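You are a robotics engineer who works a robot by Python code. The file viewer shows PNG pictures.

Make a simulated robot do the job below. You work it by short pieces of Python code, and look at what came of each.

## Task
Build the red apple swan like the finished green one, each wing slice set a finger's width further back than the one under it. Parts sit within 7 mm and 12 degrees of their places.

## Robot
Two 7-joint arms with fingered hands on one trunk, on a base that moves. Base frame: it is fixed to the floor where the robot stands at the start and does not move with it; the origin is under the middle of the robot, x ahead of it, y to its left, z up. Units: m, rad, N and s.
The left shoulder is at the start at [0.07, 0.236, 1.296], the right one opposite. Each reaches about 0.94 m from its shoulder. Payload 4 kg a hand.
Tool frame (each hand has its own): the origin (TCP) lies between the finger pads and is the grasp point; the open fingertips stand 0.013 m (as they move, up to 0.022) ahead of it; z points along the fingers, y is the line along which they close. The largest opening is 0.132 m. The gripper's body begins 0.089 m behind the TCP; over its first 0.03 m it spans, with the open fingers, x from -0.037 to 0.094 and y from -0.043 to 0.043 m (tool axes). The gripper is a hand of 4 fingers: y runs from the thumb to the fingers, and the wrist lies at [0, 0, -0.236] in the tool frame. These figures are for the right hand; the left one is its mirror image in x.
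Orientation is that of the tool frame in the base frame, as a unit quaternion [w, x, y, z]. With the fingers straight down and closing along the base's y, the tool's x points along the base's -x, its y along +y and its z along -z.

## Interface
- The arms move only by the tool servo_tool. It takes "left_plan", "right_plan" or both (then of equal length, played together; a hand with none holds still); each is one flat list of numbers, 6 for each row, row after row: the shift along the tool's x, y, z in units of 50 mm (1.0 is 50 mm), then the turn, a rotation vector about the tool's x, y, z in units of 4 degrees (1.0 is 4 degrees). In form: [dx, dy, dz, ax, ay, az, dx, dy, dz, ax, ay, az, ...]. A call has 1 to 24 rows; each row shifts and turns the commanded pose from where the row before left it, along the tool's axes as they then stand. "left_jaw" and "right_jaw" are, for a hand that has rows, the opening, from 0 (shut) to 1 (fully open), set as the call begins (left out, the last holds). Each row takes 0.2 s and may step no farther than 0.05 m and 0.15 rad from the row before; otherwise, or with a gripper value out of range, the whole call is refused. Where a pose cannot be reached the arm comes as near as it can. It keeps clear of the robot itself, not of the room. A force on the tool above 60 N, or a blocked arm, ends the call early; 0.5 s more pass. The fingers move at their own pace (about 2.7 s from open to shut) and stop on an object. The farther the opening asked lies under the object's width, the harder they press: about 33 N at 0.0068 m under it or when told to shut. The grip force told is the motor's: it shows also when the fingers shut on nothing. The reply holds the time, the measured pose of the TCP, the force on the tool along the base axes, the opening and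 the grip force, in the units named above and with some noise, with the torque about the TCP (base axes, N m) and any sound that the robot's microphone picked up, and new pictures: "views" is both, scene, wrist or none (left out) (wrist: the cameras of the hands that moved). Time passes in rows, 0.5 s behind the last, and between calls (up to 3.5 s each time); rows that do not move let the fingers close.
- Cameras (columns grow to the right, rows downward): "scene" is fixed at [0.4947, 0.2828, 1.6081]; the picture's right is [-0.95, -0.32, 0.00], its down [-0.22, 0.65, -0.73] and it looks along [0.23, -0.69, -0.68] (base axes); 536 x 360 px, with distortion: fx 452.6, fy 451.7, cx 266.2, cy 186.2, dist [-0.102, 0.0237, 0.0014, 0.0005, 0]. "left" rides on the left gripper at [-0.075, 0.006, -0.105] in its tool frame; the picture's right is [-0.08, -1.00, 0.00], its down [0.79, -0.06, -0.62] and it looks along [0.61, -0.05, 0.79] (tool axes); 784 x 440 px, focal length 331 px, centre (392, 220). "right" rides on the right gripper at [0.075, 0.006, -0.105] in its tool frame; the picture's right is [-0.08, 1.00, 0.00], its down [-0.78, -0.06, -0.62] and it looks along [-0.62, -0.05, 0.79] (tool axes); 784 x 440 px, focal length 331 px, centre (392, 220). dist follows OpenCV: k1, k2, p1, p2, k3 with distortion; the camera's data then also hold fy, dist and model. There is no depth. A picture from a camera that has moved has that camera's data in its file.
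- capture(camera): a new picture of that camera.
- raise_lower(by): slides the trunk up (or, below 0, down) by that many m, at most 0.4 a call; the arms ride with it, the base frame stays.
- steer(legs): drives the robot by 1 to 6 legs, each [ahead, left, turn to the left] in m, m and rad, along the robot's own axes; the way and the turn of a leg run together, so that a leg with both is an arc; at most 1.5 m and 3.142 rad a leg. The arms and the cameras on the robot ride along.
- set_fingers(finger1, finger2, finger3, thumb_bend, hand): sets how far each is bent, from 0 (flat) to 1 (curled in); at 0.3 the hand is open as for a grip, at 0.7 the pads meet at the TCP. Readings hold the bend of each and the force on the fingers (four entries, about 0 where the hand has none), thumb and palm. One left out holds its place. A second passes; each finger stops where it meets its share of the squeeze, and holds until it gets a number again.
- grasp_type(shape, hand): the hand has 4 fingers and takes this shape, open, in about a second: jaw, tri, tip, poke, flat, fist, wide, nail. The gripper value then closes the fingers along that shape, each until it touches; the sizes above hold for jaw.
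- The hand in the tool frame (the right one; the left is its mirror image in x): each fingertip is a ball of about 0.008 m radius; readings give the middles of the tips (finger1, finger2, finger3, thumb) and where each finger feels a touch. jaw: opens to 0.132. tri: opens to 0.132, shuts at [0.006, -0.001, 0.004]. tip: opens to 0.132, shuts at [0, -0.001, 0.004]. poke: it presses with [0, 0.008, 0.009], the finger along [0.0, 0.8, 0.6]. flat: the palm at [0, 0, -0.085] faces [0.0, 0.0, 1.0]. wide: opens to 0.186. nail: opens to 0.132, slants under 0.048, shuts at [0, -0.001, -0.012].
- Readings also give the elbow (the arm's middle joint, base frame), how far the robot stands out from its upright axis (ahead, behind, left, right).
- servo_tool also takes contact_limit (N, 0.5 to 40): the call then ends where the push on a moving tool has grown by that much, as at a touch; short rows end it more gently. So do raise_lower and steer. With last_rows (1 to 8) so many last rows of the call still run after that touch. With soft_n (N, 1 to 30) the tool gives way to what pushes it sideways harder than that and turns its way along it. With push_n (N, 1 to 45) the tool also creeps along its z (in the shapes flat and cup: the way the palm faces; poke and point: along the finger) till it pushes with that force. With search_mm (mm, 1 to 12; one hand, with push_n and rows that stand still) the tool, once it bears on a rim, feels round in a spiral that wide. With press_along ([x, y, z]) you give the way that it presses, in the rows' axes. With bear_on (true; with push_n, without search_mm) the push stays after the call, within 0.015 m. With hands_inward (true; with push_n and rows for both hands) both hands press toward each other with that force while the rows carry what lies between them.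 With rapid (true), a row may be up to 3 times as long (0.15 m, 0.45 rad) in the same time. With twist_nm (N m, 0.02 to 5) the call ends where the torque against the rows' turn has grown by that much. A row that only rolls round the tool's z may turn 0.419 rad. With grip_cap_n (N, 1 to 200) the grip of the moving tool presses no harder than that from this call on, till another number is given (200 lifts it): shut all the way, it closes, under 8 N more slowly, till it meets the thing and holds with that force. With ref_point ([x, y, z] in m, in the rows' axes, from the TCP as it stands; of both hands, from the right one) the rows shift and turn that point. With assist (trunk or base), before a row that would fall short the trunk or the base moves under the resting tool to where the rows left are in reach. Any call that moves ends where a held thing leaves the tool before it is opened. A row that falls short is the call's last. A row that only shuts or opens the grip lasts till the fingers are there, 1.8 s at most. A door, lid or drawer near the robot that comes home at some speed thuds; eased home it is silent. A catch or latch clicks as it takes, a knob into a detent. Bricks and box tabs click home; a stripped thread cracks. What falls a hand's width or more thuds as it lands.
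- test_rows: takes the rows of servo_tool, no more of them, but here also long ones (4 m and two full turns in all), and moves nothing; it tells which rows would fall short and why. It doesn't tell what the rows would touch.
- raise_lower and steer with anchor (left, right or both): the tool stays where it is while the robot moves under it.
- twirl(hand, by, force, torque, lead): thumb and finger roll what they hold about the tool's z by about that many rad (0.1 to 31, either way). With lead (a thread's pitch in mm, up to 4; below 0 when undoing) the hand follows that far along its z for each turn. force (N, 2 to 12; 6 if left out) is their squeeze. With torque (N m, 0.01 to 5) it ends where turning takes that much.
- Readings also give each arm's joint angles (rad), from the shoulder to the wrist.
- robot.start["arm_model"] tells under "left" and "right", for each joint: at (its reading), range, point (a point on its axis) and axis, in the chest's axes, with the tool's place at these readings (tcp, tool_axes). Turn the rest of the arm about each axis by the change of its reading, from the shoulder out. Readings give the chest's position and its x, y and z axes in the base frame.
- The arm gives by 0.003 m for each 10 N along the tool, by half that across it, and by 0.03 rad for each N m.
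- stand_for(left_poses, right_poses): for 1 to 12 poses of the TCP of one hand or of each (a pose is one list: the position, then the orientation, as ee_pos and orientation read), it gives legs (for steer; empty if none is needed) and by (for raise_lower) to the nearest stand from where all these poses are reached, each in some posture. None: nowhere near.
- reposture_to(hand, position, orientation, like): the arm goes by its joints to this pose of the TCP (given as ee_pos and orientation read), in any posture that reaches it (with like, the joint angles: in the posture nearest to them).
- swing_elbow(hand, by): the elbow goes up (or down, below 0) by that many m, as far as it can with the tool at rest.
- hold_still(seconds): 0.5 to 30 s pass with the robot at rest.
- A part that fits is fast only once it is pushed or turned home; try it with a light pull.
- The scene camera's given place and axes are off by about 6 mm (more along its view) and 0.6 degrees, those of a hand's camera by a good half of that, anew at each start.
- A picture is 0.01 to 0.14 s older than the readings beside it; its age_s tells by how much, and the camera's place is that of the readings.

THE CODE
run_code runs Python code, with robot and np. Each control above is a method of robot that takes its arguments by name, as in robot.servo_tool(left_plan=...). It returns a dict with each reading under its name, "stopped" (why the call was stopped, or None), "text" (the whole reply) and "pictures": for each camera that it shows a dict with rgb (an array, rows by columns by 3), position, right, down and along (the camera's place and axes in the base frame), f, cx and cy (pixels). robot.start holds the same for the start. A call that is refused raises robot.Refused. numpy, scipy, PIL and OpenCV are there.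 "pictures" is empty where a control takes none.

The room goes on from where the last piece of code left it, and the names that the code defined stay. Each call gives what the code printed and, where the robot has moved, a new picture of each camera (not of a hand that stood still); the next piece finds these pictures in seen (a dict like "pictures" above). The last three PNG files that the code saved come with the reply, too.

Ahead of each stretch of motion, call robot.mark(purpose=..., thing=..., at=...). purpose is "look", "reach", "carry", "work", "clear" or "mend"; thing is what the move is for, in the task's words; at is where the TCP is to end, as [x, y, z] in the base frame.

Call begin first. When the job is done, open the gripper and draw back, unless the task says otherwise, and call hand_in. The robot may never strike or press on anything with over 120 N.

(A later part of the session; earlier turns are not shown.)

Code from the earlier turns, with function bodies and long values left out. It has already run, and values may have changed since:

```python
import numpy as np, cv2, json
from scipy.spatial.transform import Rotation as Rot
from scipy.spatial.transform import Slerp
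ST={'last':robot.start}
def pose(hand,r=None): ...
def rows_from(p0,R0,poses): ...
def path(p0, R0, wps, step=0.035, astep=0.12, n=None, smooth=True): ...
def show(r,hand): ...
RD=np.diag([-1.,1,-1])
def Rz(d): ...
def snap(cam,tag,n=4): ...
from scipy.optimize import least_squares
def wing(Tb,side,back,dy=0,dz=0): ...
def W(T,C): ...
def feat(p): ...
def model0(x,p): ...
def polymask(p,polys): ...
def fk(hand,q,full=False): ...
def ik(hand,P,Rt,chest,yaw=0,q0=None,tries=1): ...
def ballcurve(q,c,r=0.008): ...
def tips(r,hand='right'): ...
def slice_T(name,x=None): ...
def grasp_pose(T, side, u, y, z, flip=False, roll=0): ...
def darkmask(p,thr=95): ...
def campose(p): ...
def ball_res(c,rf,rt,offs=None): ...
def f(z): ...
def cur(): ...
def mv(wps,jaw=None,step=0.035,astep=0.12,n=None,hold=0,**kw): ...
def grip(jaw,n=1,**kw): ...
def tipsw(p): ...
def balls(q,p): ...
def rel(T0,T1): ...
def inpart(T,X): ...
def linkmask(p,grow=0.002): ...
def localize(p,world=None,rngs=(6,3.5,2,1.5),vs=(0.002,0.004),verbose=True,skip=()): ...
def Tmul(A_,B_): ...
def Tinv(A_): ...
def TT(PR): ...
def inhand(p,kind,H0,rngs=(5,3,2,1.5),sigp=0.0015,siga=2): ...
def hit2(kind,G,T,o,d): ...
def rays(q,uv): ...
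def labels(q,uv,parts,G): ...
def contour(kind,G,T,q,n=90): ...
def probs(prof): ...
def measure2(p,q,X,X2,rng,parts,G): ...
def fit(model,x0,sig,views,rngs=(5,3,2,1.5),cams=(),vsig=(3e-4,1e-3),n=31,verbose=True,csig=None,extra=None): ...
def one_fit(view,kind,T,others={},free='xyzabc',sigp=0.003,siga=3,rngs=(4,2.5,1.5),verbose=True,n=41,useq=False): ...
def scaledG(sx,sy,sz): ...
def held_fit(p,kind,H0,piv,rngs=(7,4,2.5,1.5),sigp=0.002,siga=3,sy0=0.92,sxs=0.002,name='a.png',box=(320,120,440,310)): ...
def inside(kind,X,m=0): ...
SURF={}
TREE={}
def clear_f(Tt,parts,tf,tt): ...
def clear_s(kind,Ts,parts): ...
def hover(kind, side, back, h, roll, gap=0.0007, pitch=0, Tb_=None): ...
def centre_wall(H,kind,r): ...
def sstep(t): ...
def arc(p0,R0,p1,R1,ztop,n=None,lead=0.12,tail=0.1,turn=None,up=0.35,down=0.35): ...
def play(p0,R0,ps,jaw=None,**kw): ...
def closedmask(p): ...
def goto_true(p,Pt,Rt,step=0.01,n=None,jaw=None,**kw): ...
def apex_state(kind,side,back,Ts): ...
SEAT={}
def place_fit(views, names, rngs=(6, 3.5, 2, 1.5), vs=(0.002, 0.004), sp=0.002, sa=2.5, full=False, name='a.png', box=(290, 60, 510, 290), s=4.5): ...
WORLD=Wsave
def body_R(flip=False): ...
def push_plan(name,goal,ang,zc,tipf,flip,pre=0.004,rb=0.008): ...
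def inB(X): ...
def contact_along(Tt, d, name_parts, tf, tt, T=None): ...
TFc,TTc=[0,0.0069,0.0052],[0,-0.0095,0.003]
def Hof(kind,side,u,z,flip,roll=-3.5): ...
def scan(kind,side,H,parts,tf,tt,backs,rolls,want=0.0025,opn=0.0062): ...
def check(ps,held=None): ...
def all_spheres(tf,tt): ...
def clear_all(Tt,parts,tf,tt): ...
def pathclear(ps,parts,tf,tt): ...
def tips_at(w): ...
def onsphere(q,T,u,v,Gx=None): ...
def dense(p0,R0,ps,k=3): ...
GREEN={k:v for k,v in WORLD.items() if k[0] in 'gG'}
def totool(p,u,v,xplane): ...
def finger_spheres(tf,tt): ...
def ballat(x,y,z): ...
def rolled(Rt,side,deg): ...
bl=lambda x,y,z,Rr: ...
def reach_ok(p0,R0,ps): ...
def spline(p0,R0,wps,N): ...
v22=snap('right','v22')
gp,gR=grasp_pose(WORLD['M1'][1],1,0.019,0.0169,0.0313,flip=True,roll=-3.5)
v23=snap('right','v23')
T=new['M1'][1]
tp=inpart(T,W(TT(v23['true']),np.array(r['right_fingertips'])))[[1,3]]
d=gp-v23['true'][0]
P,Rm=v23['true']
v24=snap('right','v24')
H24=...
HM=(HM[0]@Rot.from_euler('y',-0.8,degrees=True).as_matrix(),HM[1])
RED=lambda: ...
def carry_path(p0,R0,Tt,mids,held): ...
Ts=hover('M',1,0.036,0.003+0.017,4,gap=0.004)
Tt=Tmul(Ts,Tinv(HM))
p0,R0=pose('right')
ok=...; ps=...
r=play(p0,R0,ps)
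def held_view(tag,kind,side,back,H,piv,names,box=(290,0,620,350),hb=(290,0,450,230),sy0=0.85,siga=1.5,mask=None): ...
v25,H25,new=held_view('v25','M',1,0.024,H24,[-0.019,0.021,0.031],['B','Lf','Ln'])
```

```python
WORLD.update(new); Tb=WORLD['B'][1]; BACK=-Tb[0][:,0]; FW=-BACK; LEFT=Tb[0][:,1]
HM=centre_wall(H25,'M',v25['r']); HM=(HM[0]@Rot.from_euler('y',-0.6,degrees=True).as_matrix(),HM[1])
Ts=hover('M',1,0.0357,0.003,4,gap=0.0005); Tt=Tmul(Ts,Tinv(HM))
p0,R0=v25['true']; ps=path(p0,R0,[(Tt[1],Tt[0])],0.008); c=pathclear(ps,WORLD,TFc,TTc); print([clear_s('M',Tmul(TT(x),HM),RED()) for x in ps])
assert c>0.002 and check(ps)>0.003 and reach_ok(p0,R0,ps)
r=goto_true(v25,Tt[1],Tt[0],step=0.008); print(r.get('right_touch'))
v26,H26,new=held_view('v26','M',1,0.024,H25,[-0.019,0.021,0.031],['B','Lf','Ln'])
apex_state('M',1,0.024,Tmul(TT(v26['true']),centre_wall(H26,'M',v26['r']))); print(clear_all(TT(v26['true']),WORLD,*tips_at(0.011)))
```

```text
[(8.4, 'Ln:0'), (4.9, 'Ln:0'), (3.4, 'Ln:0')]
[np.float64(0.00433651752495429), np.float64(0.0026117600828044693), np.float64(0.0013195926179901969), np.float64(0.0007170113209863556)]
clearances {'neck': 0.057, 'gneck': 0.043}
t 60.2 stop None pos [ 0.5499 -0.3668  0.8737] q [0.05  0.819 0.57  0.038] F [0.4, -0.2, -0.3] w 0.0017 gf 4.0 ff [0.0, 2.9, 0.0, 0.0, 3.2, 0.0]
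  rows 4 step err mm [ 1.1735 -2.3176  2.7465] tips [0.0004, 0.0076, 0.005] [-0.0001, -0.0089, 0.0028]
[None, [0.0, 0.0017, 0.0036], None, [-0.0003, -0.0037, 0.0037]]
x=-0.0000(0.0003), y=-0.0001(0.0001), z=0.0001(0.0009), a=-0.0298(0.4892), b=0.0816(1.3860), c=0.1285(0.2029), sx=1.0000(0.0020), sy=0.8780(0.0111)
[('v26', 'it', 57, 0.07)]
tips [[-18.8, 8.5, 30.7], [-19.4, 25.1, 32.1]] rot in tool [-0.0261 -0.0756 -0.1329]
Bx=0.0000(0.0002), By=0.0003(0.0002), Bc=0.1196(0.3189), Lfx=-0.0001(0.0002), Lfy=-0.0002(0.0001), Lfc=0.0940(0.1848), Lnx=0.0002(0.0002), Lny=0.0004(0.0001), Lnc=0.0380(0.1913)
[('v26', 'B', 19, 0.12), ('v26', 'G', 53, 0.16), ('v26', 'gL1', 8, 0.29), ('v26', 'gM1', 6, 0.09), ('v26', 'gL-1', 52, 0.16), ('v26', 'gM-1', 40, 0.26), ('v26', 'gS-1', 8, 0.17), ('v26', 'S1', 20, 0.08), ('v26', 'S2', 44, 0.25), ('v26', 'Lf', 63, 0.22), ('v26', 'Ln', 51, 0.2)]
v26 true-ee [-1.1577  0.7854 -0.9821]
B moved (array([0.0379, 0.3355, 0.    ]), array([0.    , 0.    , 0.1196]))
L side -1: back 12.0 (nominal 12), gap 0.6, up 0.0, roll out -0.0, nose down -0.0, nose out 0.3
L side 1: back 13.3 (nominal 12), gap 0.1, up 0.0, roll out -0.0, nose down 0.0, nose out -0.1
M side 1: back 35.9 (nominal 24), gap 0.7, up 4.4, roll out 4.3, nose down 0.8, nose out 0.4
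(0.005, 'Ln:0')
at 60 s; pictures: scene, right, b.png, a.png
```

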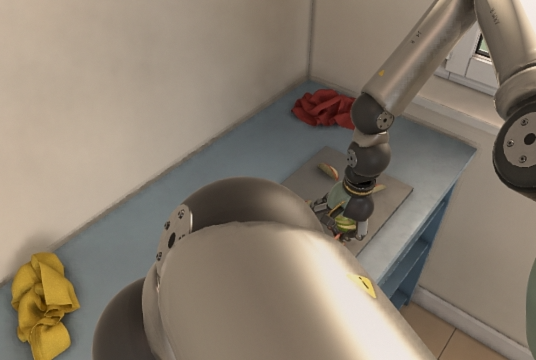

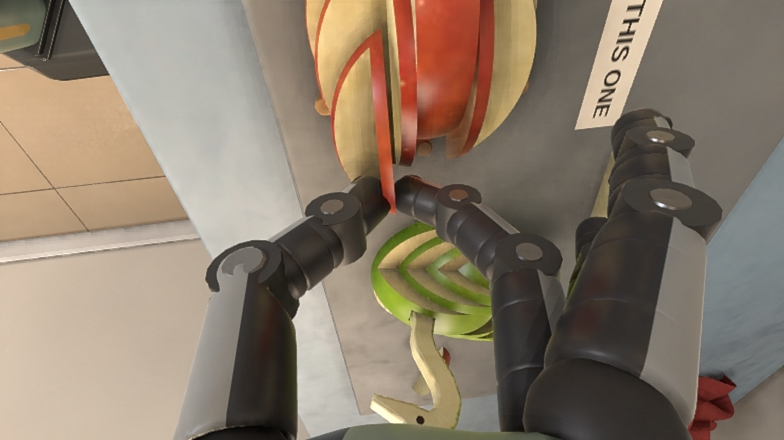

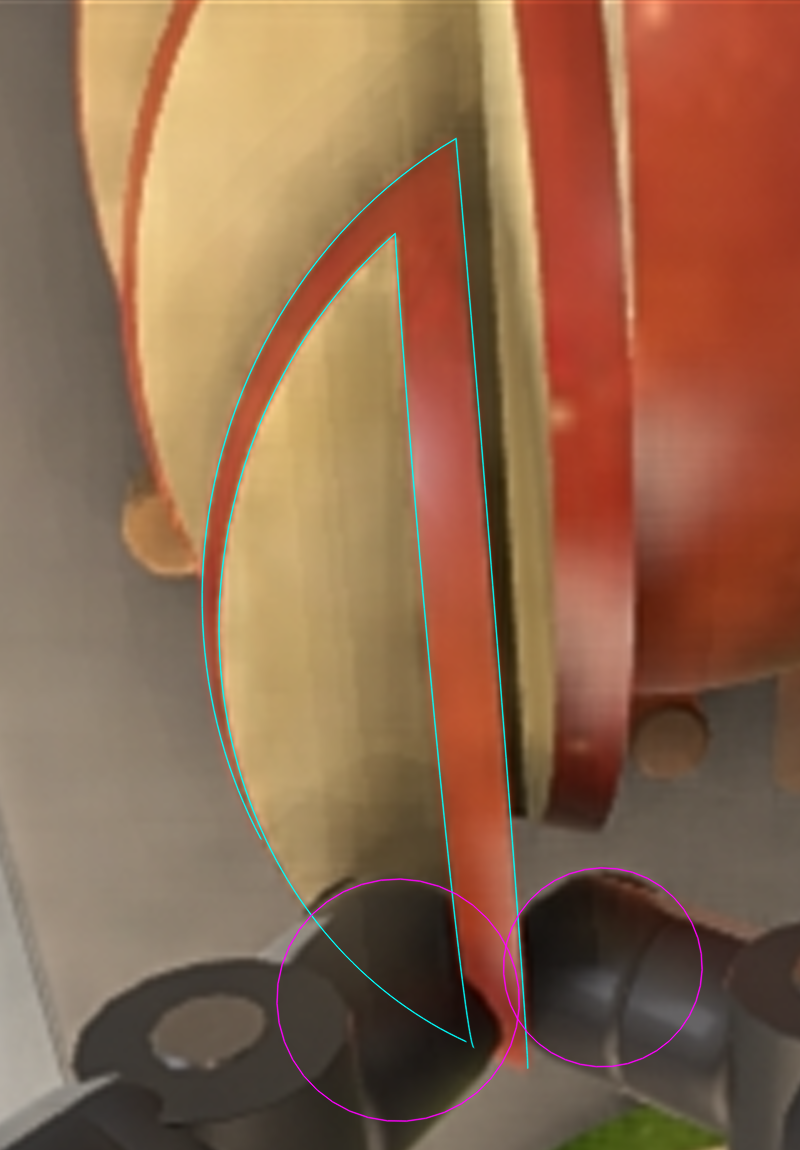

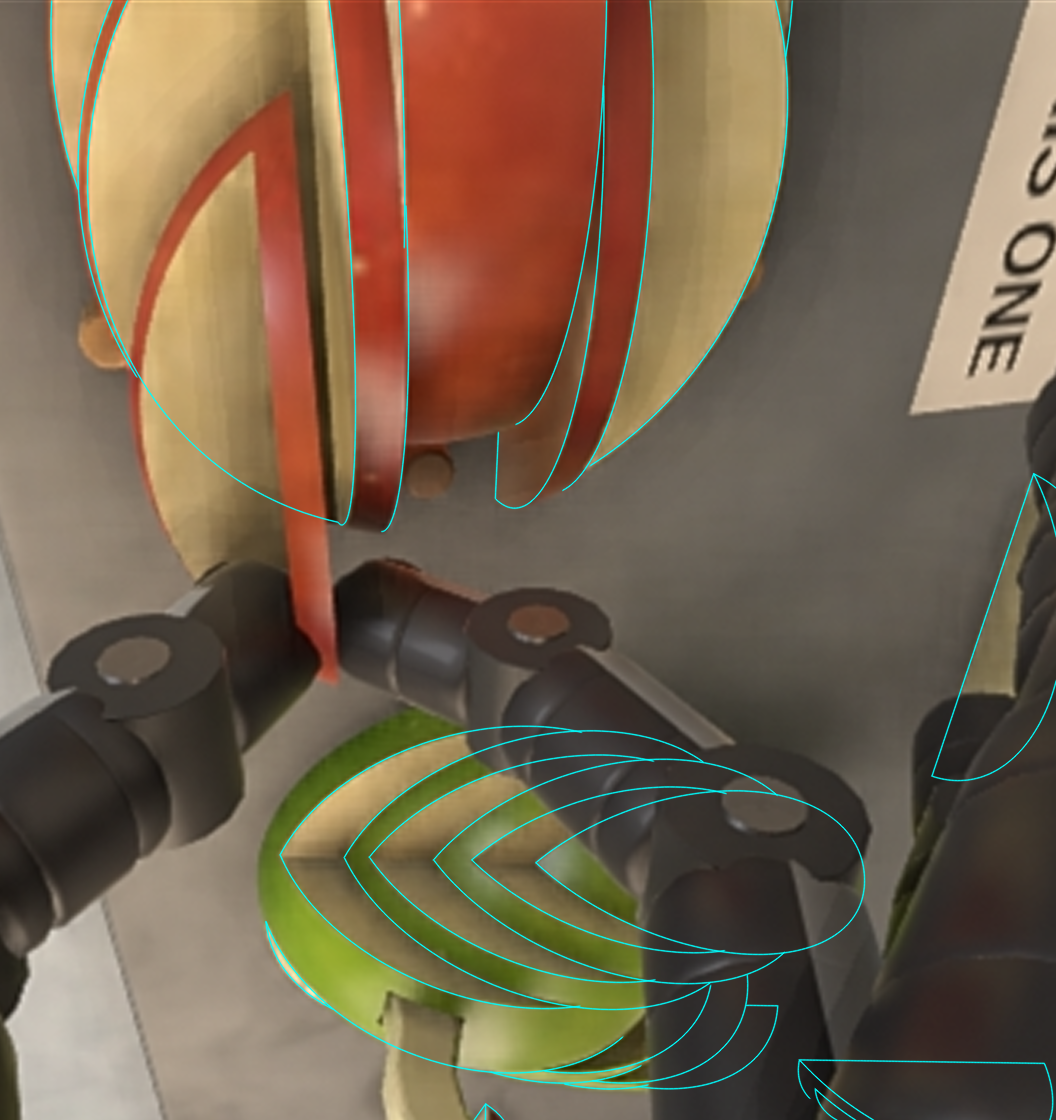

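```python
WORLD.update(new); Tb=WORLD['B'][1]; BACK=-Tb[0][:,0]; FW=-BACK; LEFT=Tb[0][:,1]
def thumb_push(name,goal,yb,zc,Rt,tf,tt,pre=0.005):
    # thumb centre at lateral place yb and height zc (slice frame), pushing forward
    kind,side,_=SEAT[name]; out=[]
    for T in (WORLD[name][1],goal):
        st=W(T,np.array([-side*0.06,yb,zc]))-Rt@np.array(tt); d=T[0]@np.array([side,0,0.])
        s,c=contact_along((Rt,st),d,{name:(kind,T)},tf,tt); out.append(st+d*s)
    L=inpart(goal,W((Rt,out[1]),np.array(tt)))[0]; i=TREE[kind].query(L/1000)[1]
    print('touch by',c,'thumb',L.round(1),'contact',(SURF[kind][i]*1000).round(1),'push',(Tb[0].T@(out[1]-out[0])*1000).round(1))
    return out[0]+BACK*pre,out[0],out[1]
SEAT['Mn']=('M',1,0.024); WORLD['Mn']=('M',wing(Tb,1,0.037,0.0007))
tf,tt=[0,0.0139,0.0053],[0,-0.0157,0.0033]
p0,R0=v26['true']; Rt=rolled(body_R(True),1,8); OUT=LEFT
goal=wing(Tb,1,0.0245,0.0003)
s0,s1,s2=thumb_push('Mn',goal,0.032,0.0205,Rt,tf,tt,pre=0.006)
print(inB(p0),inB(s0),inB(s2))
def release_path(p0,R0,s0,Rt,OUT,up=0.001):
    Rh=Slerp([0,1],Rot.from_matrix([R0,Rt])); D_=(s0-p0)@BACK; lat=(s0-p0)@OUT; dz=(s0-p0)[2]
    f=lambda b,l,z,s:(p0+BACK*D_*b+OUT*l+[0,0,z],Rh(s).as_matrix())
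    return [(p0,R0)]*3+[f(0.18,-0.0008,up,0),f(0.5,-0.0008+lat*0.2,up,0.3),f(0.82,lat*0.6,dz*0.3,0.7),f(0.98,lat*0.9,dz*0.75,1),(s0,Rt)]
ps=release_path(p0,R0,s0,Rt,OUT); D=dense(p0,R0,ps[2:])
c=pathclear(D,WORLD,tf,tt); cg=pathclear(D,GREEN,tf,tt); c1=check(ps); print(c,cg,reach_ok(p0,R0,ps))
print('end',clear_all((Rt,s2),{k:v for k,v in WORLD.items() if k!='Mn'},tf,tt))
```

```text
touch by Mn:16 thumb [-37.4  32.   20.5] contact [-30.1  26.3  16.7] push [12.5 -0.4  0. ]
[[-54.952   19.2388  39.6756]] [[-80.4132  17.6121  25.9529]] [[-61.9132  17.2121  25.9529]]
[(2.2, 'Mn:0'), (2.2, 'Mn:0'), (2.2, 'Mn:0'), (2.5, 'Mn:0'), (2.8, 'Mn:0'), (3.2, 'Mn:0'), (3.8, 'Mn:0'), (4.5, 'Mn:0'), (5.4, 'Mn:0'), (5.7, 'Mn:0'), (6.1, 'Mn:0'), (6.4, 'Mn:16'), (5.8, 'Mn:16'), (5.5, 'Mn:16'), (5.4, 'Mn:16'), (5.0, 'Mn:16'), (4.7, 'Mn:16'), (4.4, 'Mn:16')]
[]
clearances {'neck': 0.058, 'gneck': 0.017}
0.0022 0.0144 True
end (0.005, 'Ln:0')
at 60 s; pictures: scene
```

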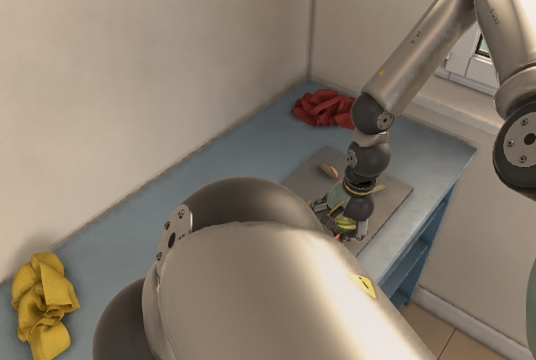

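```python
robot.mark(purpose='work',thing='middle red wing slice',at=s2.tolist())
r=play(p0,R0,ps,jaw=0.09)
v27=snap('right','v27'); v27['mask']=linkmask(v27,0.0)
new=place_fit(v27,['Mn','Ln','B','Lf'],sp=0.001,sa=1.5,box=(270,0,600,330),s=3.2)
```

```text
t 63.3 stop None pos [ 0.5415 -0.3902  0.8589] q [0.058 0.823 0.563 0.037] F [0.0, 1.2, 0.2] w 0.0123 gf 0.1 ff [0.0, 0.0, 0.0, 0.0, 0.0, 0.0]
  err mm [ 0.3133  0.1832 -0.0952] deg [-0.1961  0.1939 -0.3848] bend [0.05, 0.67, 0.05, 0.66] tips [0.0, 0.0139, 0.0046] [0.0005, -0.0147, 0.003]
Mnx=0.0005(0.0001), Mny=-0.0005(0.0001), Mnc=-1.2068(0.1635), Lnx=-0.0000(0.0002), Lny=0.0001(0.0002), Lnc=-0.0323(0.3789), Bx=0.0000(0.0003), By=0.0003(0.0004), Bc=0.7381(0.9473), Lfx=0.0005(0.0001), Lfy=-0.0001(0.0002), Lfc=-0.1394(0.2637)
[('v27', 'B', 11, 0.21), ('v27', 'G', 50, 0.18), ('v27', 'gL1', 8, 0.16), ('v27', 'gM1', 3, 0.06), ('v27', 'gL-1', 43, 0.19), ('v27', 'gM-1', 25, 0.18), ('v27', 'gS-1', 12, 0.09), ('v27', 'S1', 35, 0.14), ('v27', 'S2', 42, 0.32), ('v27', 'Lf', 47, 0.2), ('v27', 'Ln', 14, 0.11), ('v27', 'Mn', 85, 0.23)]
v27 true-ee [-0.7314 -0.9457 -0.9019]
M side 1: back 36.6 (nominal 24), gap 0.2, up -0.0, roll out -0.0, nose down 0.0, nose out -1.2
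L side 1: back 13.3 (nominal 12), gap -0.1, up 0.0, roll out -0.0, nose down 0.0, nose out -0.2
B moved (array([0.0201, 0.2952, 0.    ]), array([0.    , 0.    , 0.7381]))
L side -1: back 12.6 (nominal 12), gap 0.7, up 0.0, roll out -0.0, nose down -0.0, nose out 0.5
at 63 s; pictures: scene, right, a.png
```

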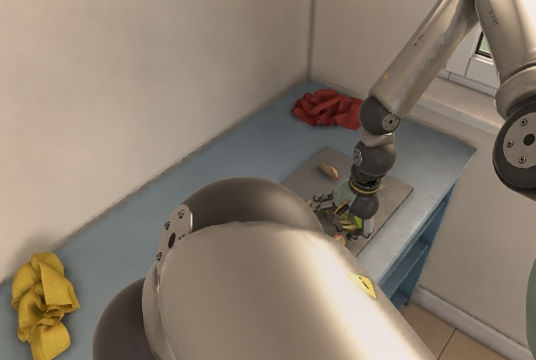

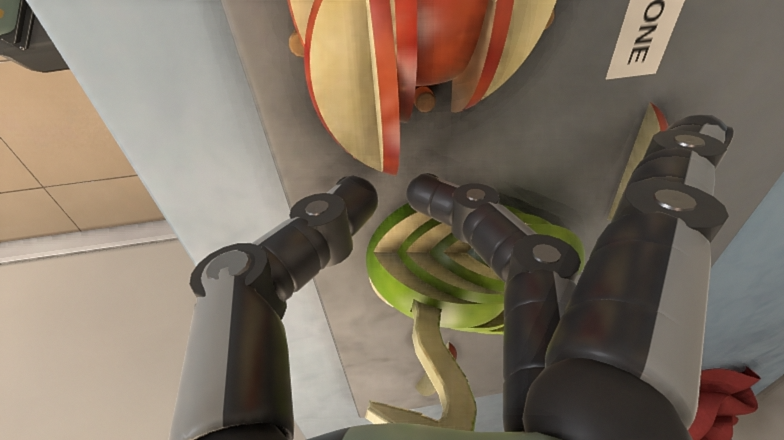

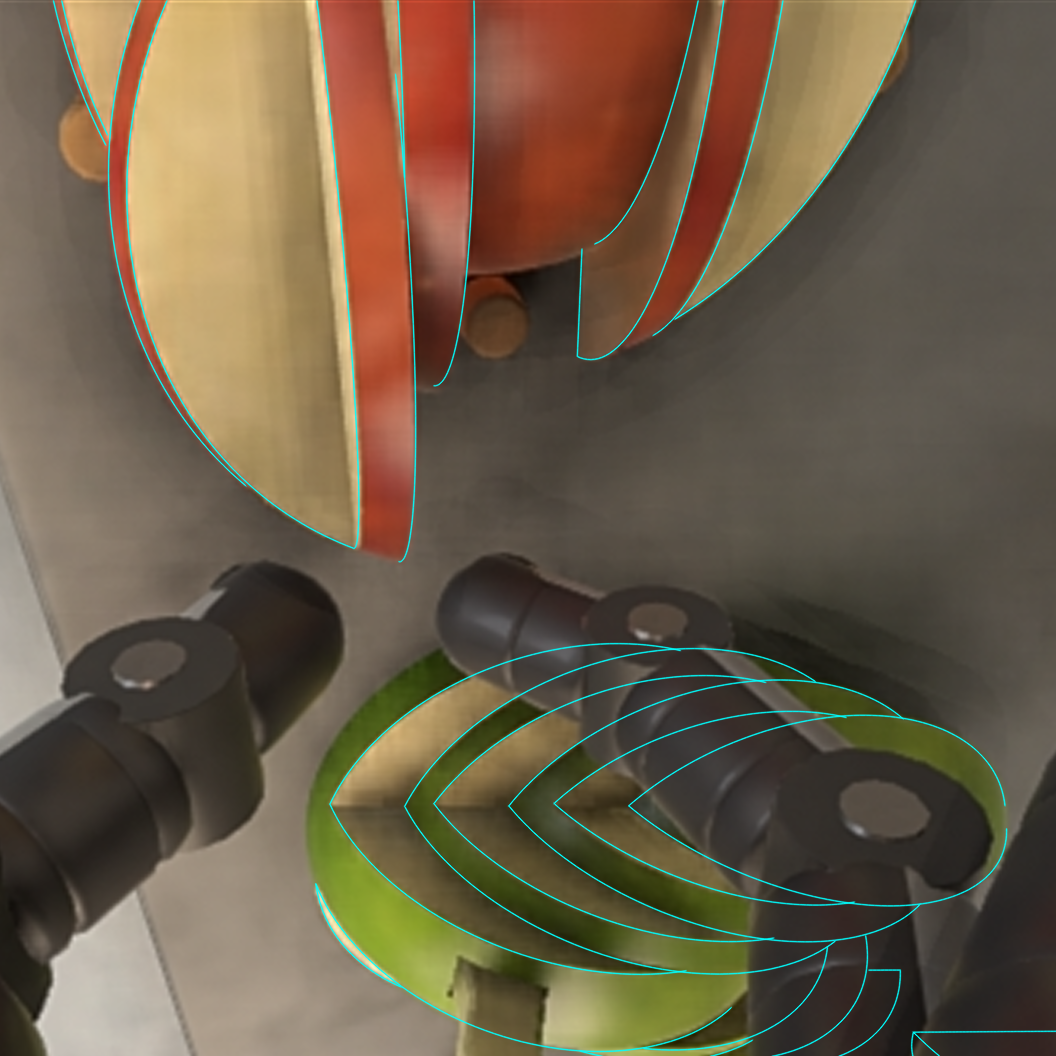

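```python
WORLD['Mn']=new['Mn']
tf,tt=[0,0.0139,0.005],[0,-0.0155,0.0033]
goal=wing(Tb,1,0.0248,0.0001)
s0,s1,s2=thumb_push('Mn',goal,0.031,0.020,Rt,tf,tt)
p0,R0=v27['true']; print(inB(p0),inB(s1),inB(s2))
ps=[(s1+BACK*0.002,Rt)]+[(s1+(s2-s1)*f,Rt) for f in (0.12,0.35,0.52)]
robot.mark(purpose='work',thing='middle red wing slice',at=s2.tolist())
r=play(p0,R0,ps); print(r.get('right_touch'))
v28=snap('right','v28'); v28['mask']=linkmask(v28,0.0); WORLD['Mn']=('M',wing(Tb,1,0.0305,0.0002))
new=place_fit(v28,['Mn','Ln','B','Lf'],sp=0.001,sa=1.5,box=(270,0,600,330),s=3.2)
```

```text
touch by Mn:16 thumb [-38.5  31.   20. ] contact [-31.9  24.5  16.1] push [11.5 -0.9  0. ]
[[-81.2745  17.7309  24.9558]] [[-74.7232  17.1306  25.4251]] [[-63.2593  16.2101  25.4251]]
t 64.3 stop None pos [ 0.5469 -0.3788  0.8589] q [0.057 0.823 0.563 0.037] F [-0.3, -0.3, 0.9] w 0.0123 gf 0.1 ff [0.0, 0.0, 0.0, 0.0, 0.1, 0.1]
  err mm [0.6632 1.0396 0.4326] deg [-0.1019  0.2588 -0.3803] bend [0.05, 0.67, 0.05, 0.66] tips [0.0, 0.0139, 0.0046] [0.0005, -0.0147, 0.003]
None
Mnx=-0.0008(0.0001), Mny=0.0015(0.0001), Mnc=5.1527(0.1345), Lnx=0.0001(0.0002), Lny=-0.0000(0.0001), Lnc=0.0052(0.2278), Bx=0.0005(0.0002), By=-0.0000(0.0002), Bc=0.5054(0.4941), Lfx=0.0003(0.0001), Lfy=-0.0000(0.0001), Lfc=-0.0352(0.2069)
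[('v28', 'B', 15, 0.13), ('v28', 'G', 49, 0.13), ('v28', 'gL1', 7, 0.24), ('v28', 'gM1', 5, 0.1), ('v28', 'gL-1', 49, 0.22), ('v28', 'gM-1', 36, 0.21), ('v28', 'gS-1', 2, 0.03), ('v28', 'S1', 33, 0.16), ('v28', 'S2', 47, 0.38), ('v28', 'Lf', 56, 0.25), ('v28', 'Ln', 33, 0.13), ('v28', 'Mn', 98, 0.28)]
v28 true-ee [ 0.0173 -0.9597  0.0398]
M side 1: back 30.7 (nominal 24), gap 1.7, up -0.0, roll out -0.0, nose down 0.0, nose out 5.2
L side 1: back 13.2 (nominal 12), gap -0.2, up 0.0, roll out -0.0, nose down 0.0, nose out -0.2
B moved (array([ 0.4572, -0.0201,  0.    ]), array([0.    , 0.    , 0.5054]))
L side -1: back 12.4 (nominal 12), gap 0.8, up 0.0, roll out -0.0, nose down -0.0, nose out 0.4
at 64 s; pictures: scene, right, a.png
```

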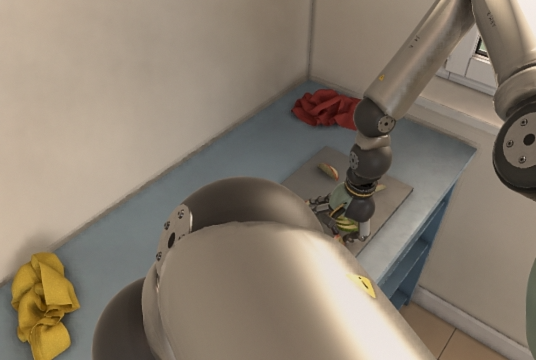

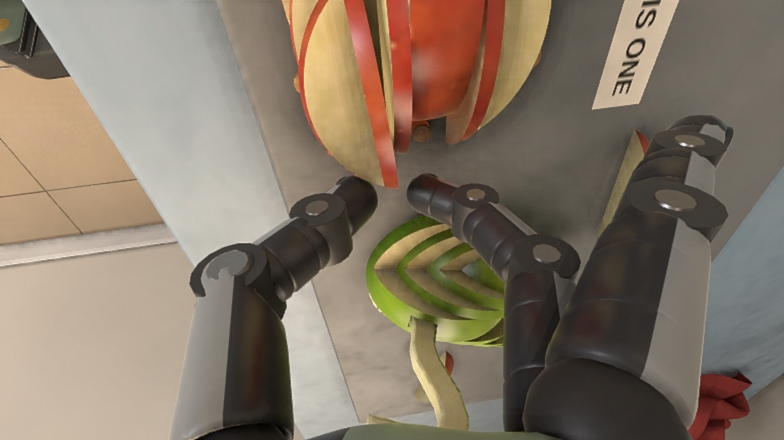

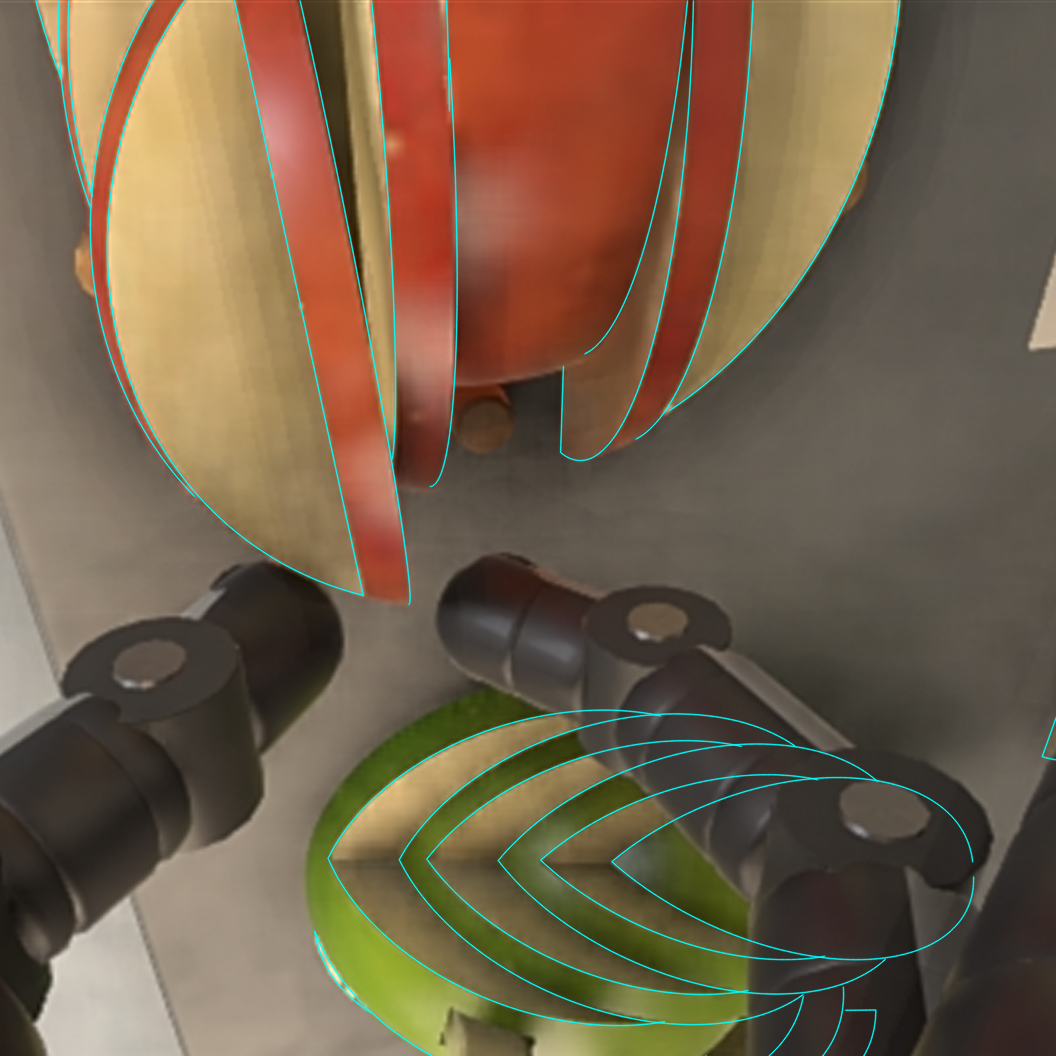

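```python
WORLD.update({k:new[k] for k in ('Mn','Ln')})
def ball_clear(kind,T,C,r0): 
    L=(C-T[1])@T[0]; return TREE[kind].query(L)[0]-r0
def two_ball(kind,side,T,Rt,zc,tf,tt,fgap=0.0002):
    # hand place at which the thumb touches the skin and the finger the wall's outer face
    def f(z):
        P=W(T,np.array([-side*z[0],z[1],zc]))-Rt@np.array(tt)
        return [ball_clear(kind,T,P+Rt@np.array(tt),0.010)*1000,(ball_clear(kind,T,P+Rt@np.array(tf),0.008)-fgap)*1000]
    s=least_squares(f,[0.034,0.036],diff_step=0.01,x_scale=0.001); z=s.x
    return W(T,np.array([-side*z[0],z[1],zc]))-Rt@np.array(tt),z,s.fun
for roll in (8,11,14):
  for yaw in (0,5):
    for w in (0.0123,0.009):
        tf_,tt_=[0,0.0139-(0.0123-w)/2,0.005],[0,-0.0155+(0.0123-w)/2,0.0033]
        Rr=Rz(-yaw)@rolled(body_R(True),1,roll); P,z,fun=two_ball('M',1,goal,Rr,0.020,tf_,tt_)
        print(roll,yaw,w,(z*1000).round(1),fun.round(1),'finger',inpart(goal,W((Rr,P),np.array(tf_)))[0].round(1),clear_all((Rr,P),{k:v for k,v in WORLD.items() if k!='Mn'},tf_,tt_))
```

```text
8 0 0.0123 [34.3 35.4] [0. 0.] finger [-34.3   6.1  22.4] (0.0013, 'Ln:0')
8 0 0.009 [37.2 32.5] [-0.  0.] finger [-37.2   6.4  21.9] (0.0036, 'Ln:0')
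8 5 0.0123 [34.1 35.6] [0. 0.] finger [-36.7   6.4  22.4] (0.0033, 'Ln:0')
8 5 0.009 [36.7 33.1] [0. 0.] finger [-39.    7.1  21.9] (0.005, 'Ln:0')
11 0 0.0123 [34.4 35.3] [0. 0.] finger [-34.4   6.2  23.9] (0.002, 'Ln:0')
11 0 0.009 [37.1 32.6] [-0.  0.] finger [-37.1   6.7  23.3] (0.004, 'Ln:0')
11 5 0.0123 [34.  35.7] [ 0. -0.] finger [-36.6   6.6  23.9] (0.0038, 'Ln:0')
11 5 0.009 [36.5 33.2] [ 0. -0.] finger [-38.8   7.4  23.3] (0.0054, 'Ln:0')
14 0 0.0123 [34.5 35.3] [0. 0.] finger [-34.5   6.3  25.5] (0.0027, 'Ln:0')
14 0 0.009 [37.  32.7] [0. 0.] finger [-37.    7.   24.7] (0.0045, 'Ln:0')
14 5 0.0123 [34.  35.8] [-0.  0.] finger [-36.5   7.   25.5] (0.0043, 'Ln:0')
14 5 0.009 [36.3 33.4] [0. 0.] finger [-38.6   7.8  24.7] (0.0057, 'Ln:0')
at 64 s; pictures: none, as the robot has not moved
```

```python
Rr=Rz(-4)@rolled(body_R(True),1,10); P,z,fun=two_ball('M',1,goal,Rr,0.020,tf,tt,fgap=-0.0003)
p0,R0=v28['true']; d=P-p0; fx=d@FW; fy=d@OUT; print(fx,fy,d[2])
Rh=Slerp([0,1],Rot.from_matrix([R0,Rr]))
ps=[(p0+FW*fx*a+OUT*fy*b+[0,0,d[2]*b],Rh(b).as_matrix()) for a,b in ((0.15,0.5),(0.38,0.95),(0.65,1),(0.88,1),(1,1))]
c=pathclear(ps,{k:v for k,v in WORLD.items() if k!='Mn'},tf,tt); assert c>0.002 and reach_ok(p0,R0,ps)
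r=play(p0,R0,ps); print(r.get('right_touch'))
v29=snap('right','v29'); v29['mask']=linkmask(v29,0.0); WORLD['Mn']=('M',wing(Tb,1,0.025,0.001))
new=place_fit(v29,['Mn','Ln','B','Lf'],sp=0.001,sa=2,box=(270,0,600,330),s=3.2)
```

```text
0.008886973487420957 0.005416411699906597 4.3897312192786586e-05
[(9.6, 'Ln:0'), (7.8, 'Ln:0'), (5.6, 'Ln:0'), (3.8, 'Ln:0'), (2.8, 'Ln:0')]
t 65.6 stop None pos [ 0.5452 -0.3679  0.8588] q [0.077 0.84  0.535 0.049] F [-0.5, 0.5, -0.4] w 0.0123 gf 0.1 ff [0.1, 0.0, 0.0, 0.0, 0.0, 0.0]
  err mm [ 0.1756  1.6258 -0.1837] deg [-0.2029 -0.4266 -0.1317] bend [0.05, 0.67, 0.05, 0.66] tips [0.0, 0.0139, 0.0046] [0.0005, -0.0147, 0.003]
None
Mnx=0.0009(0.0001), Mny=0.0008(0.0001), Mnc=2.0850(0.1490), Lnx=-0.0007(0.0002), Lny=0.0001(0.0001), Lnc=-0.1678(0.2380), Bx=0.0003(0.0002), By=0.0001(0.0002), Bc=0.5055(0.4165), Lfx=0.0003(0.0001), Lfy=-0.0002(0.0001), Lfc=0.1111(0.2077)
[('v29', 'B', 20, 0.15), ('v29', 'G', 47, 0.14), ('v29', 'gL1', 4, 0.38), ('v29', 'gL-1', 45, 0.21), ('v29', 'gM-1', 25, 0.13), ('v29', 'S1', 35, 0.17), ('v29', 'S2', 47, 0.26), ('v29', 'Lf', 57, 0.25), ('v29', 'Ln', 38, 0.27), ('v29', 'Mn', 98, 0.35)]
v29 true-ee [-0.3842 -1.399   0.1106]
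M side 1: back 23.8 (nominal 24), gap 1.8, up -0.0, roll out -0.0, nose down 0.0, nose out 2.1
L side 1: back 13.9 (nominal 12), gap -0.1, up 0.0, roll out -0.0, nose down 0.0, nose out -0.4
B moved (array([0.2784, 0.1018, 0.    ]), array([0.    , 0.    , 0.5055]))
L side -1: back 12.4 (nominal 12), gap 0.7, up 0.0, roll out -0.0, nose down -0.0, nose out 0.3
at 66 s; pictures: scene, right, a.png
```

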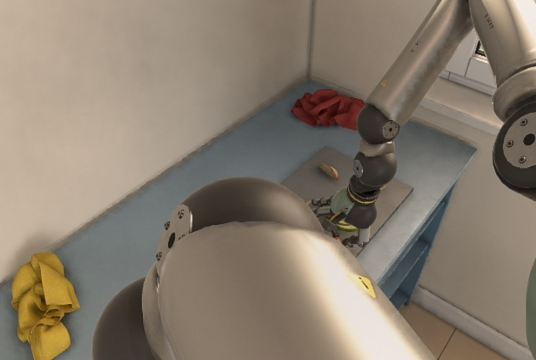

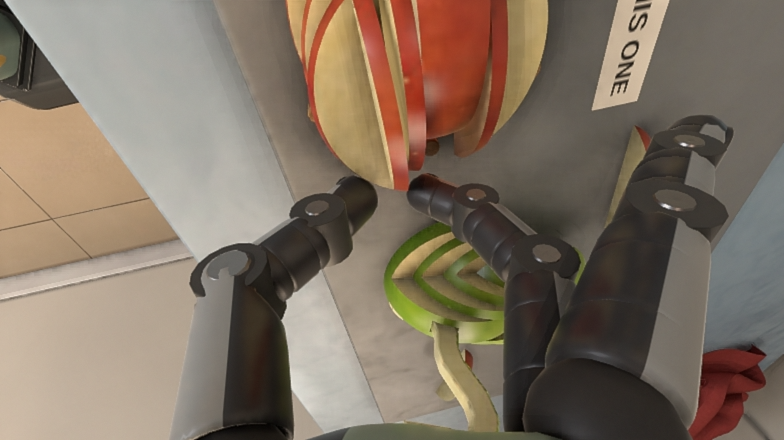

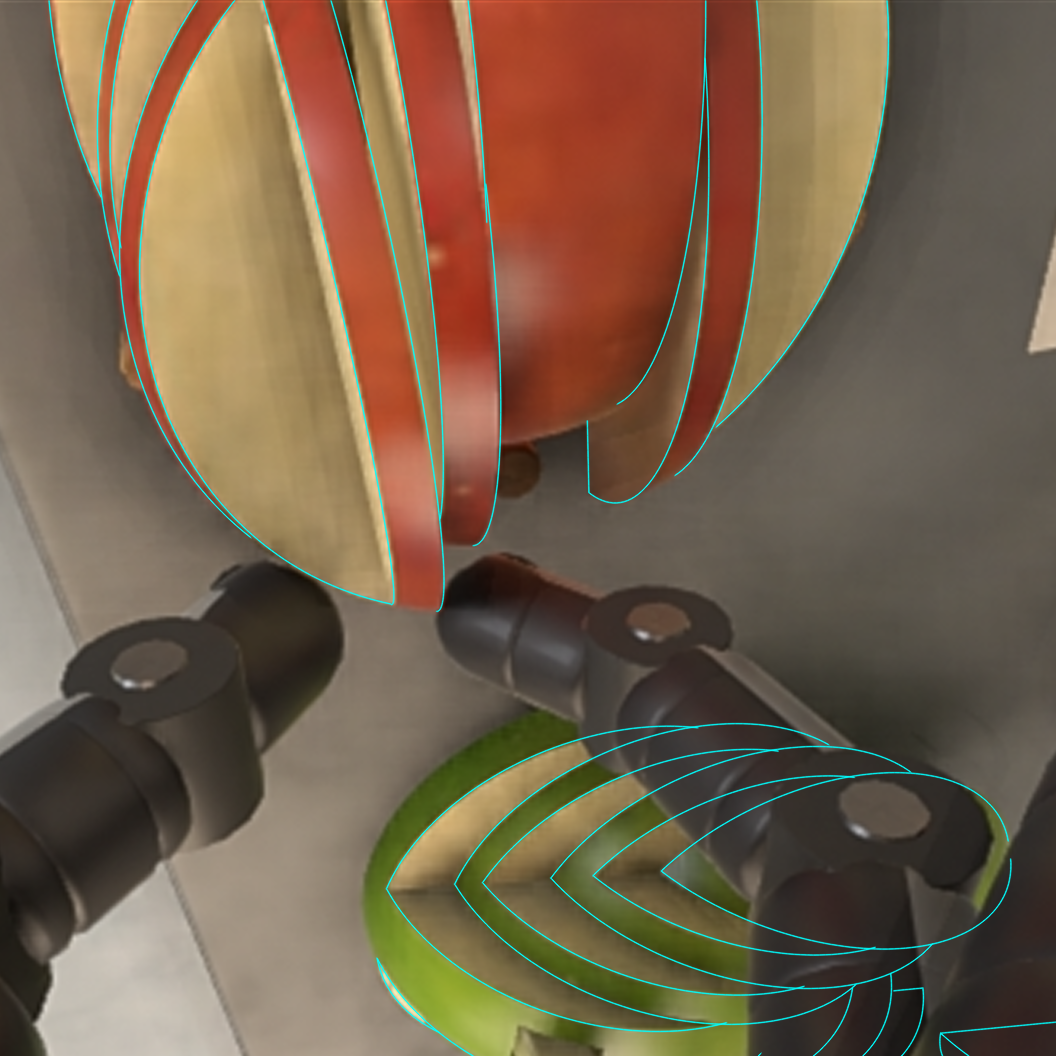

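```python
WORLD.update({k:new[k] for k in ('Mn',)})
gp,gR=grasp_pose(WORLD['M2'][1],-1,0.019,0.0169,0.0313,flip=False,roll=-3.5)
p0,R0=v29['true']
ps=spline(p0,R0,[(p0+BACK*0.006+[0,0,0.010],R0),(np.array([0.556,-0.383,0.91]),Rz(-105)@RD),(np.array([0.605,-0.43,0.935]),Rz(-82)@RD),(np.array([0.618,-0.54,0.925]),Rz(-48)@RD),(gp+[0,0,0.03],gR)],None)
D=dense(p0,R0,ps); c1=check(D+[(gp,gR)]); c2=pathclear(D[1:]+[(gp,gR)],WORLD,*tips_at(0.013)); ok=reach_ok(p0,R0,ps); print(len(ps),[inB(x[0])[0].round(1).tolist() for x in ps[:3]])
assert c1>0.008 and c2>0.0 and ok
robot.mark(purpose='reach',thing='second middle red wing slice',at=gp.tolist())
r=play(p0,R0,ps,jaw=0.13)
v30=snap('right','v30'); v30['mask']=linkmask(v30,0.0)
new=place_fit(v30,['M2'],sp=0.001,sa=1,box=(250,60,560,330),s=3.2)
```

```text
clearances {'neck': 0.053, 'gneck': 0.01}
[(6.8, 'Mn:0'), (10.9, 'Mn:0'), (2.3, 'M2:16')]
14 [[-66.5, 21.1, 40.3], [-67.9, 14.9, 62.6], [-68.5, 5.3, 78.1]]
t 69.0 stop None pos [ 0.6119 -0.5826  0.8841] q [0.007 0.308 0.951 0.029] F [0.2, 1.0, 0.4] w 0.0181 gf 0.1 ff [0.0, 0.1, 0.0, 0.0, 0.0, 0.1]
  err mm [ 0.8934  1.3857 -0.7469] deg [ 0.0785  0.2647 -0.2219] bend [0.05, 0.65, 0.05, 0.65] tips [-0.0003, 0.0166, 0.0047] [0.0, -0.0178, 0.0028]
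M2x=0.0001(0.0003), M2y=0.0003(0.0004), M2c=-0.0176(0.2187)
[('v30', 'gS1', 2, 0.79), ('v30', 'M2', 99, 0.23), ('v30', 'S1', 76, 0.11)]
v30 true-ee [-2.1953 -2.0337 -0.1514]
M2 moved (array([0.1357, 0.2549, 0.    ]), array([ 0.    ,  0.    , -0.0176]))
at 69 s; pictures: scene, right, a.png
```

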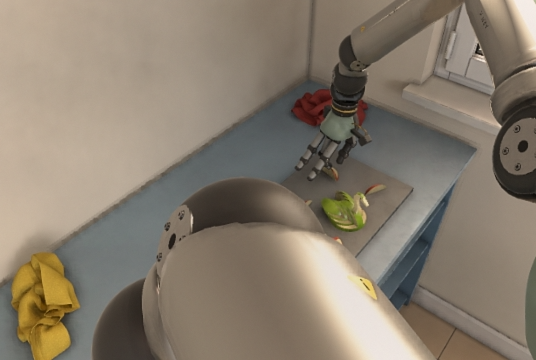

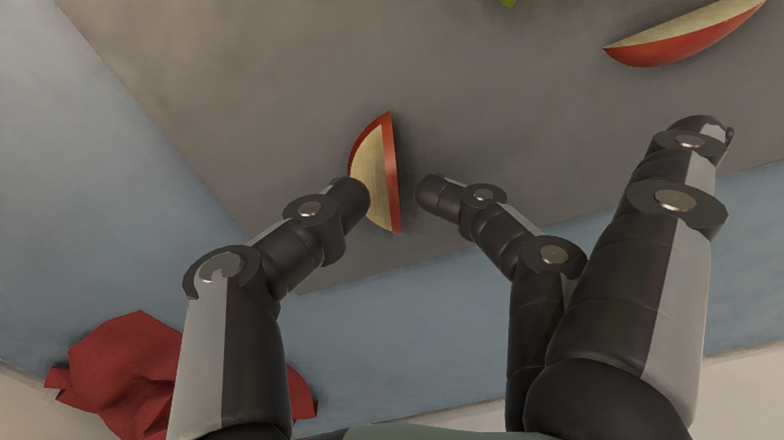

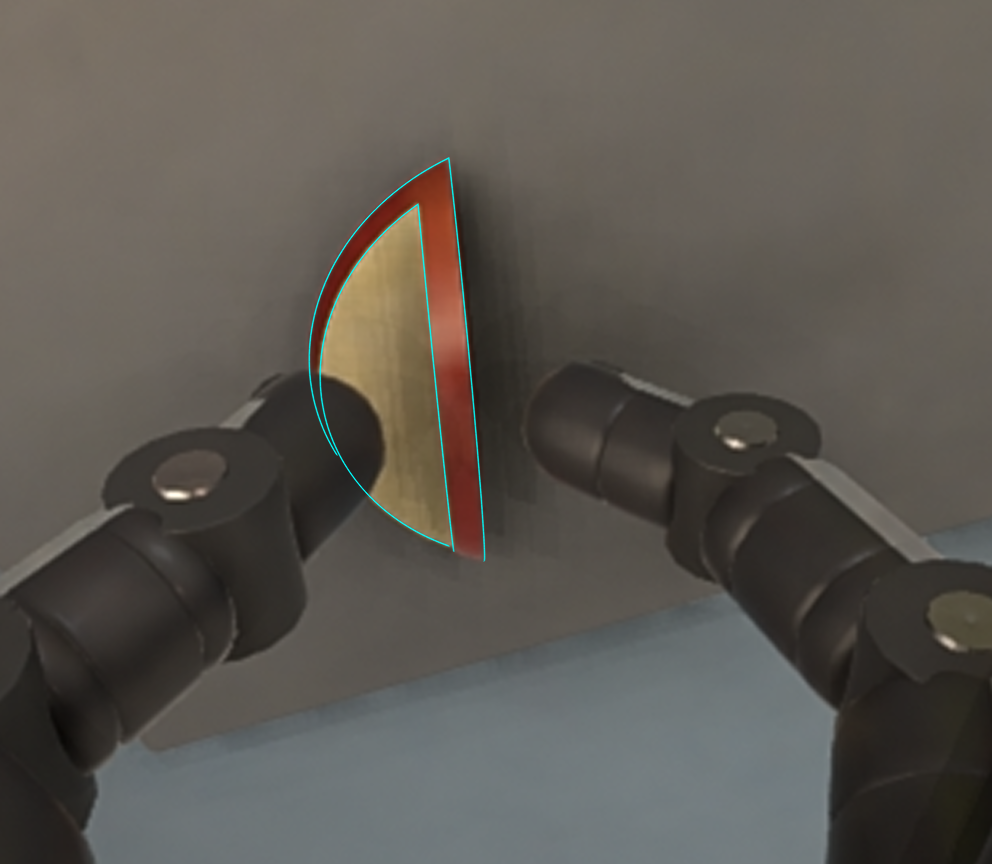

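```python
WORLD.update(new)
gp,gR=grasp_pose(WORLD['M2'][1],-1,0.0195,0.0169,0.0313,flip=False,roll=-3.5)
robot.mark(purpose='reach',thing='second middle red wing slice',at=gp.tolist())
r=goto_true(v30,gp,gR,step=0.012); print(r.get('right_touch'))
v31=snap('right','v31'); v31['mask']=linkmask(v31,0.0)
new=place_fit(v31,['M2'],sp=0.0006,sa=1,box=(280,100,500,320),s=4,name='b.png'); T=new['M2'][1]
tp=inpart(T,W(TT(v31['true']),np.array(r['right_fingertips'])))[[1,3]]; print(tp,np.hypot(tp[:,0],tp[:,2]))
d=grasp_pose(T,-1,0.0195,0.0169,0.0313,flip=False,roll=-3.5)[0]-v31['true'][0]; print('rest',d*1000)
assert np.linalg.norm(d)<0.002
P,Rm=v31['true']
r=robot.servo_tool(right_plan=rows_from(P,Rm,[(P+d,Rm)]*5),right_jaw=0.0,grip_cap_n=4.5); ST['last']=r; show(r,'right'); print(r['right_fingertips'],r.get('right_touch'))
v32=snap('right','v32'); v32['mask']=closedmask(v32)
H32,a=held_fit(v32,'M',Tmul(Tinv((Rm,P+d)),T),[0.019,0.021,0.031],sy0=0.9,rngs=(6,4,2.5,1.5),sigp=0.0007,siga=1.2)
```

```text
t 70.0 stop None pos [ 0.6122 -0.5836  0.8549] q [0.007 0.308 0.951 0.029] F [0.1, 0.6, -0.4] w 0.0181 gf 0.0 ff [0.1, 0.0, 0.0, 0.0, 0.0, 0.0]
  rows 4 step err mm [-0.3361 -1.8193 -0.0983] tips [-0.0003, 0.0166, 0.0047] [0.0, -0.0178, 0.0028]
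None
M2x=-0.0002(0.0002), M2y=-0.0002(0.0003), M2c=0.1923(0.1791)
[('v31', 'gS1', 6, 0.59), ('v31', 'M2', 89, 0.18), ('v31', 'S1', 61, 0.12)]
v31 true-ee [-1.9584 -0.5155 -0.0622]
M2 moved (array([-0.1498, -0.1638,  0.    ]), array([0.    , 0.    , 0.1923]))
[[19.1962  0.4295 32.0903]
 [19.7636 34.8782 31.9524]] [37.3936 37.5706]
rest [0.3244 0.2606 0.0091]
t 72.0 stop None pos [ 0.6128 -0.5818  0.8566] q [0.008 0.308 0.951 0.029] F [-0.2, -0.9, 0.3] w 0.0009 gf 5.0 ff [0.1, 3.8, 0.0, 0.1, 3.7, 0.0]
[[0.0229, 0.0944, -0.0051], [0.0001, 0.0085, 0.0043], [-0.0229, 0.0941, -0.0061], [-0.0006, -0.0091, 0.0025]] [None, [0.0, 0.0022, 0.0052], None, [-0.0006, -0.0023, 0.0037]]
x=-0.0000(0.0003), y=-0.0008(0.0001), z=-0.0001(0.0006), a=0.3959(0.5002), b=0.2589(0.5265), c=-0.0965(0.2240), sx=0.9999(0.0020), sy=0.8645(0.0132)
[('v32', 'it', 77, 0.19)]
tips [[19.6, 8.9, 32.2], [19.0, 26.6, 32.9]] rot in tool [ 0.3935 -0.2673  0.0823]
at 72 s; pictures: scene, right, b.png, a.png
```

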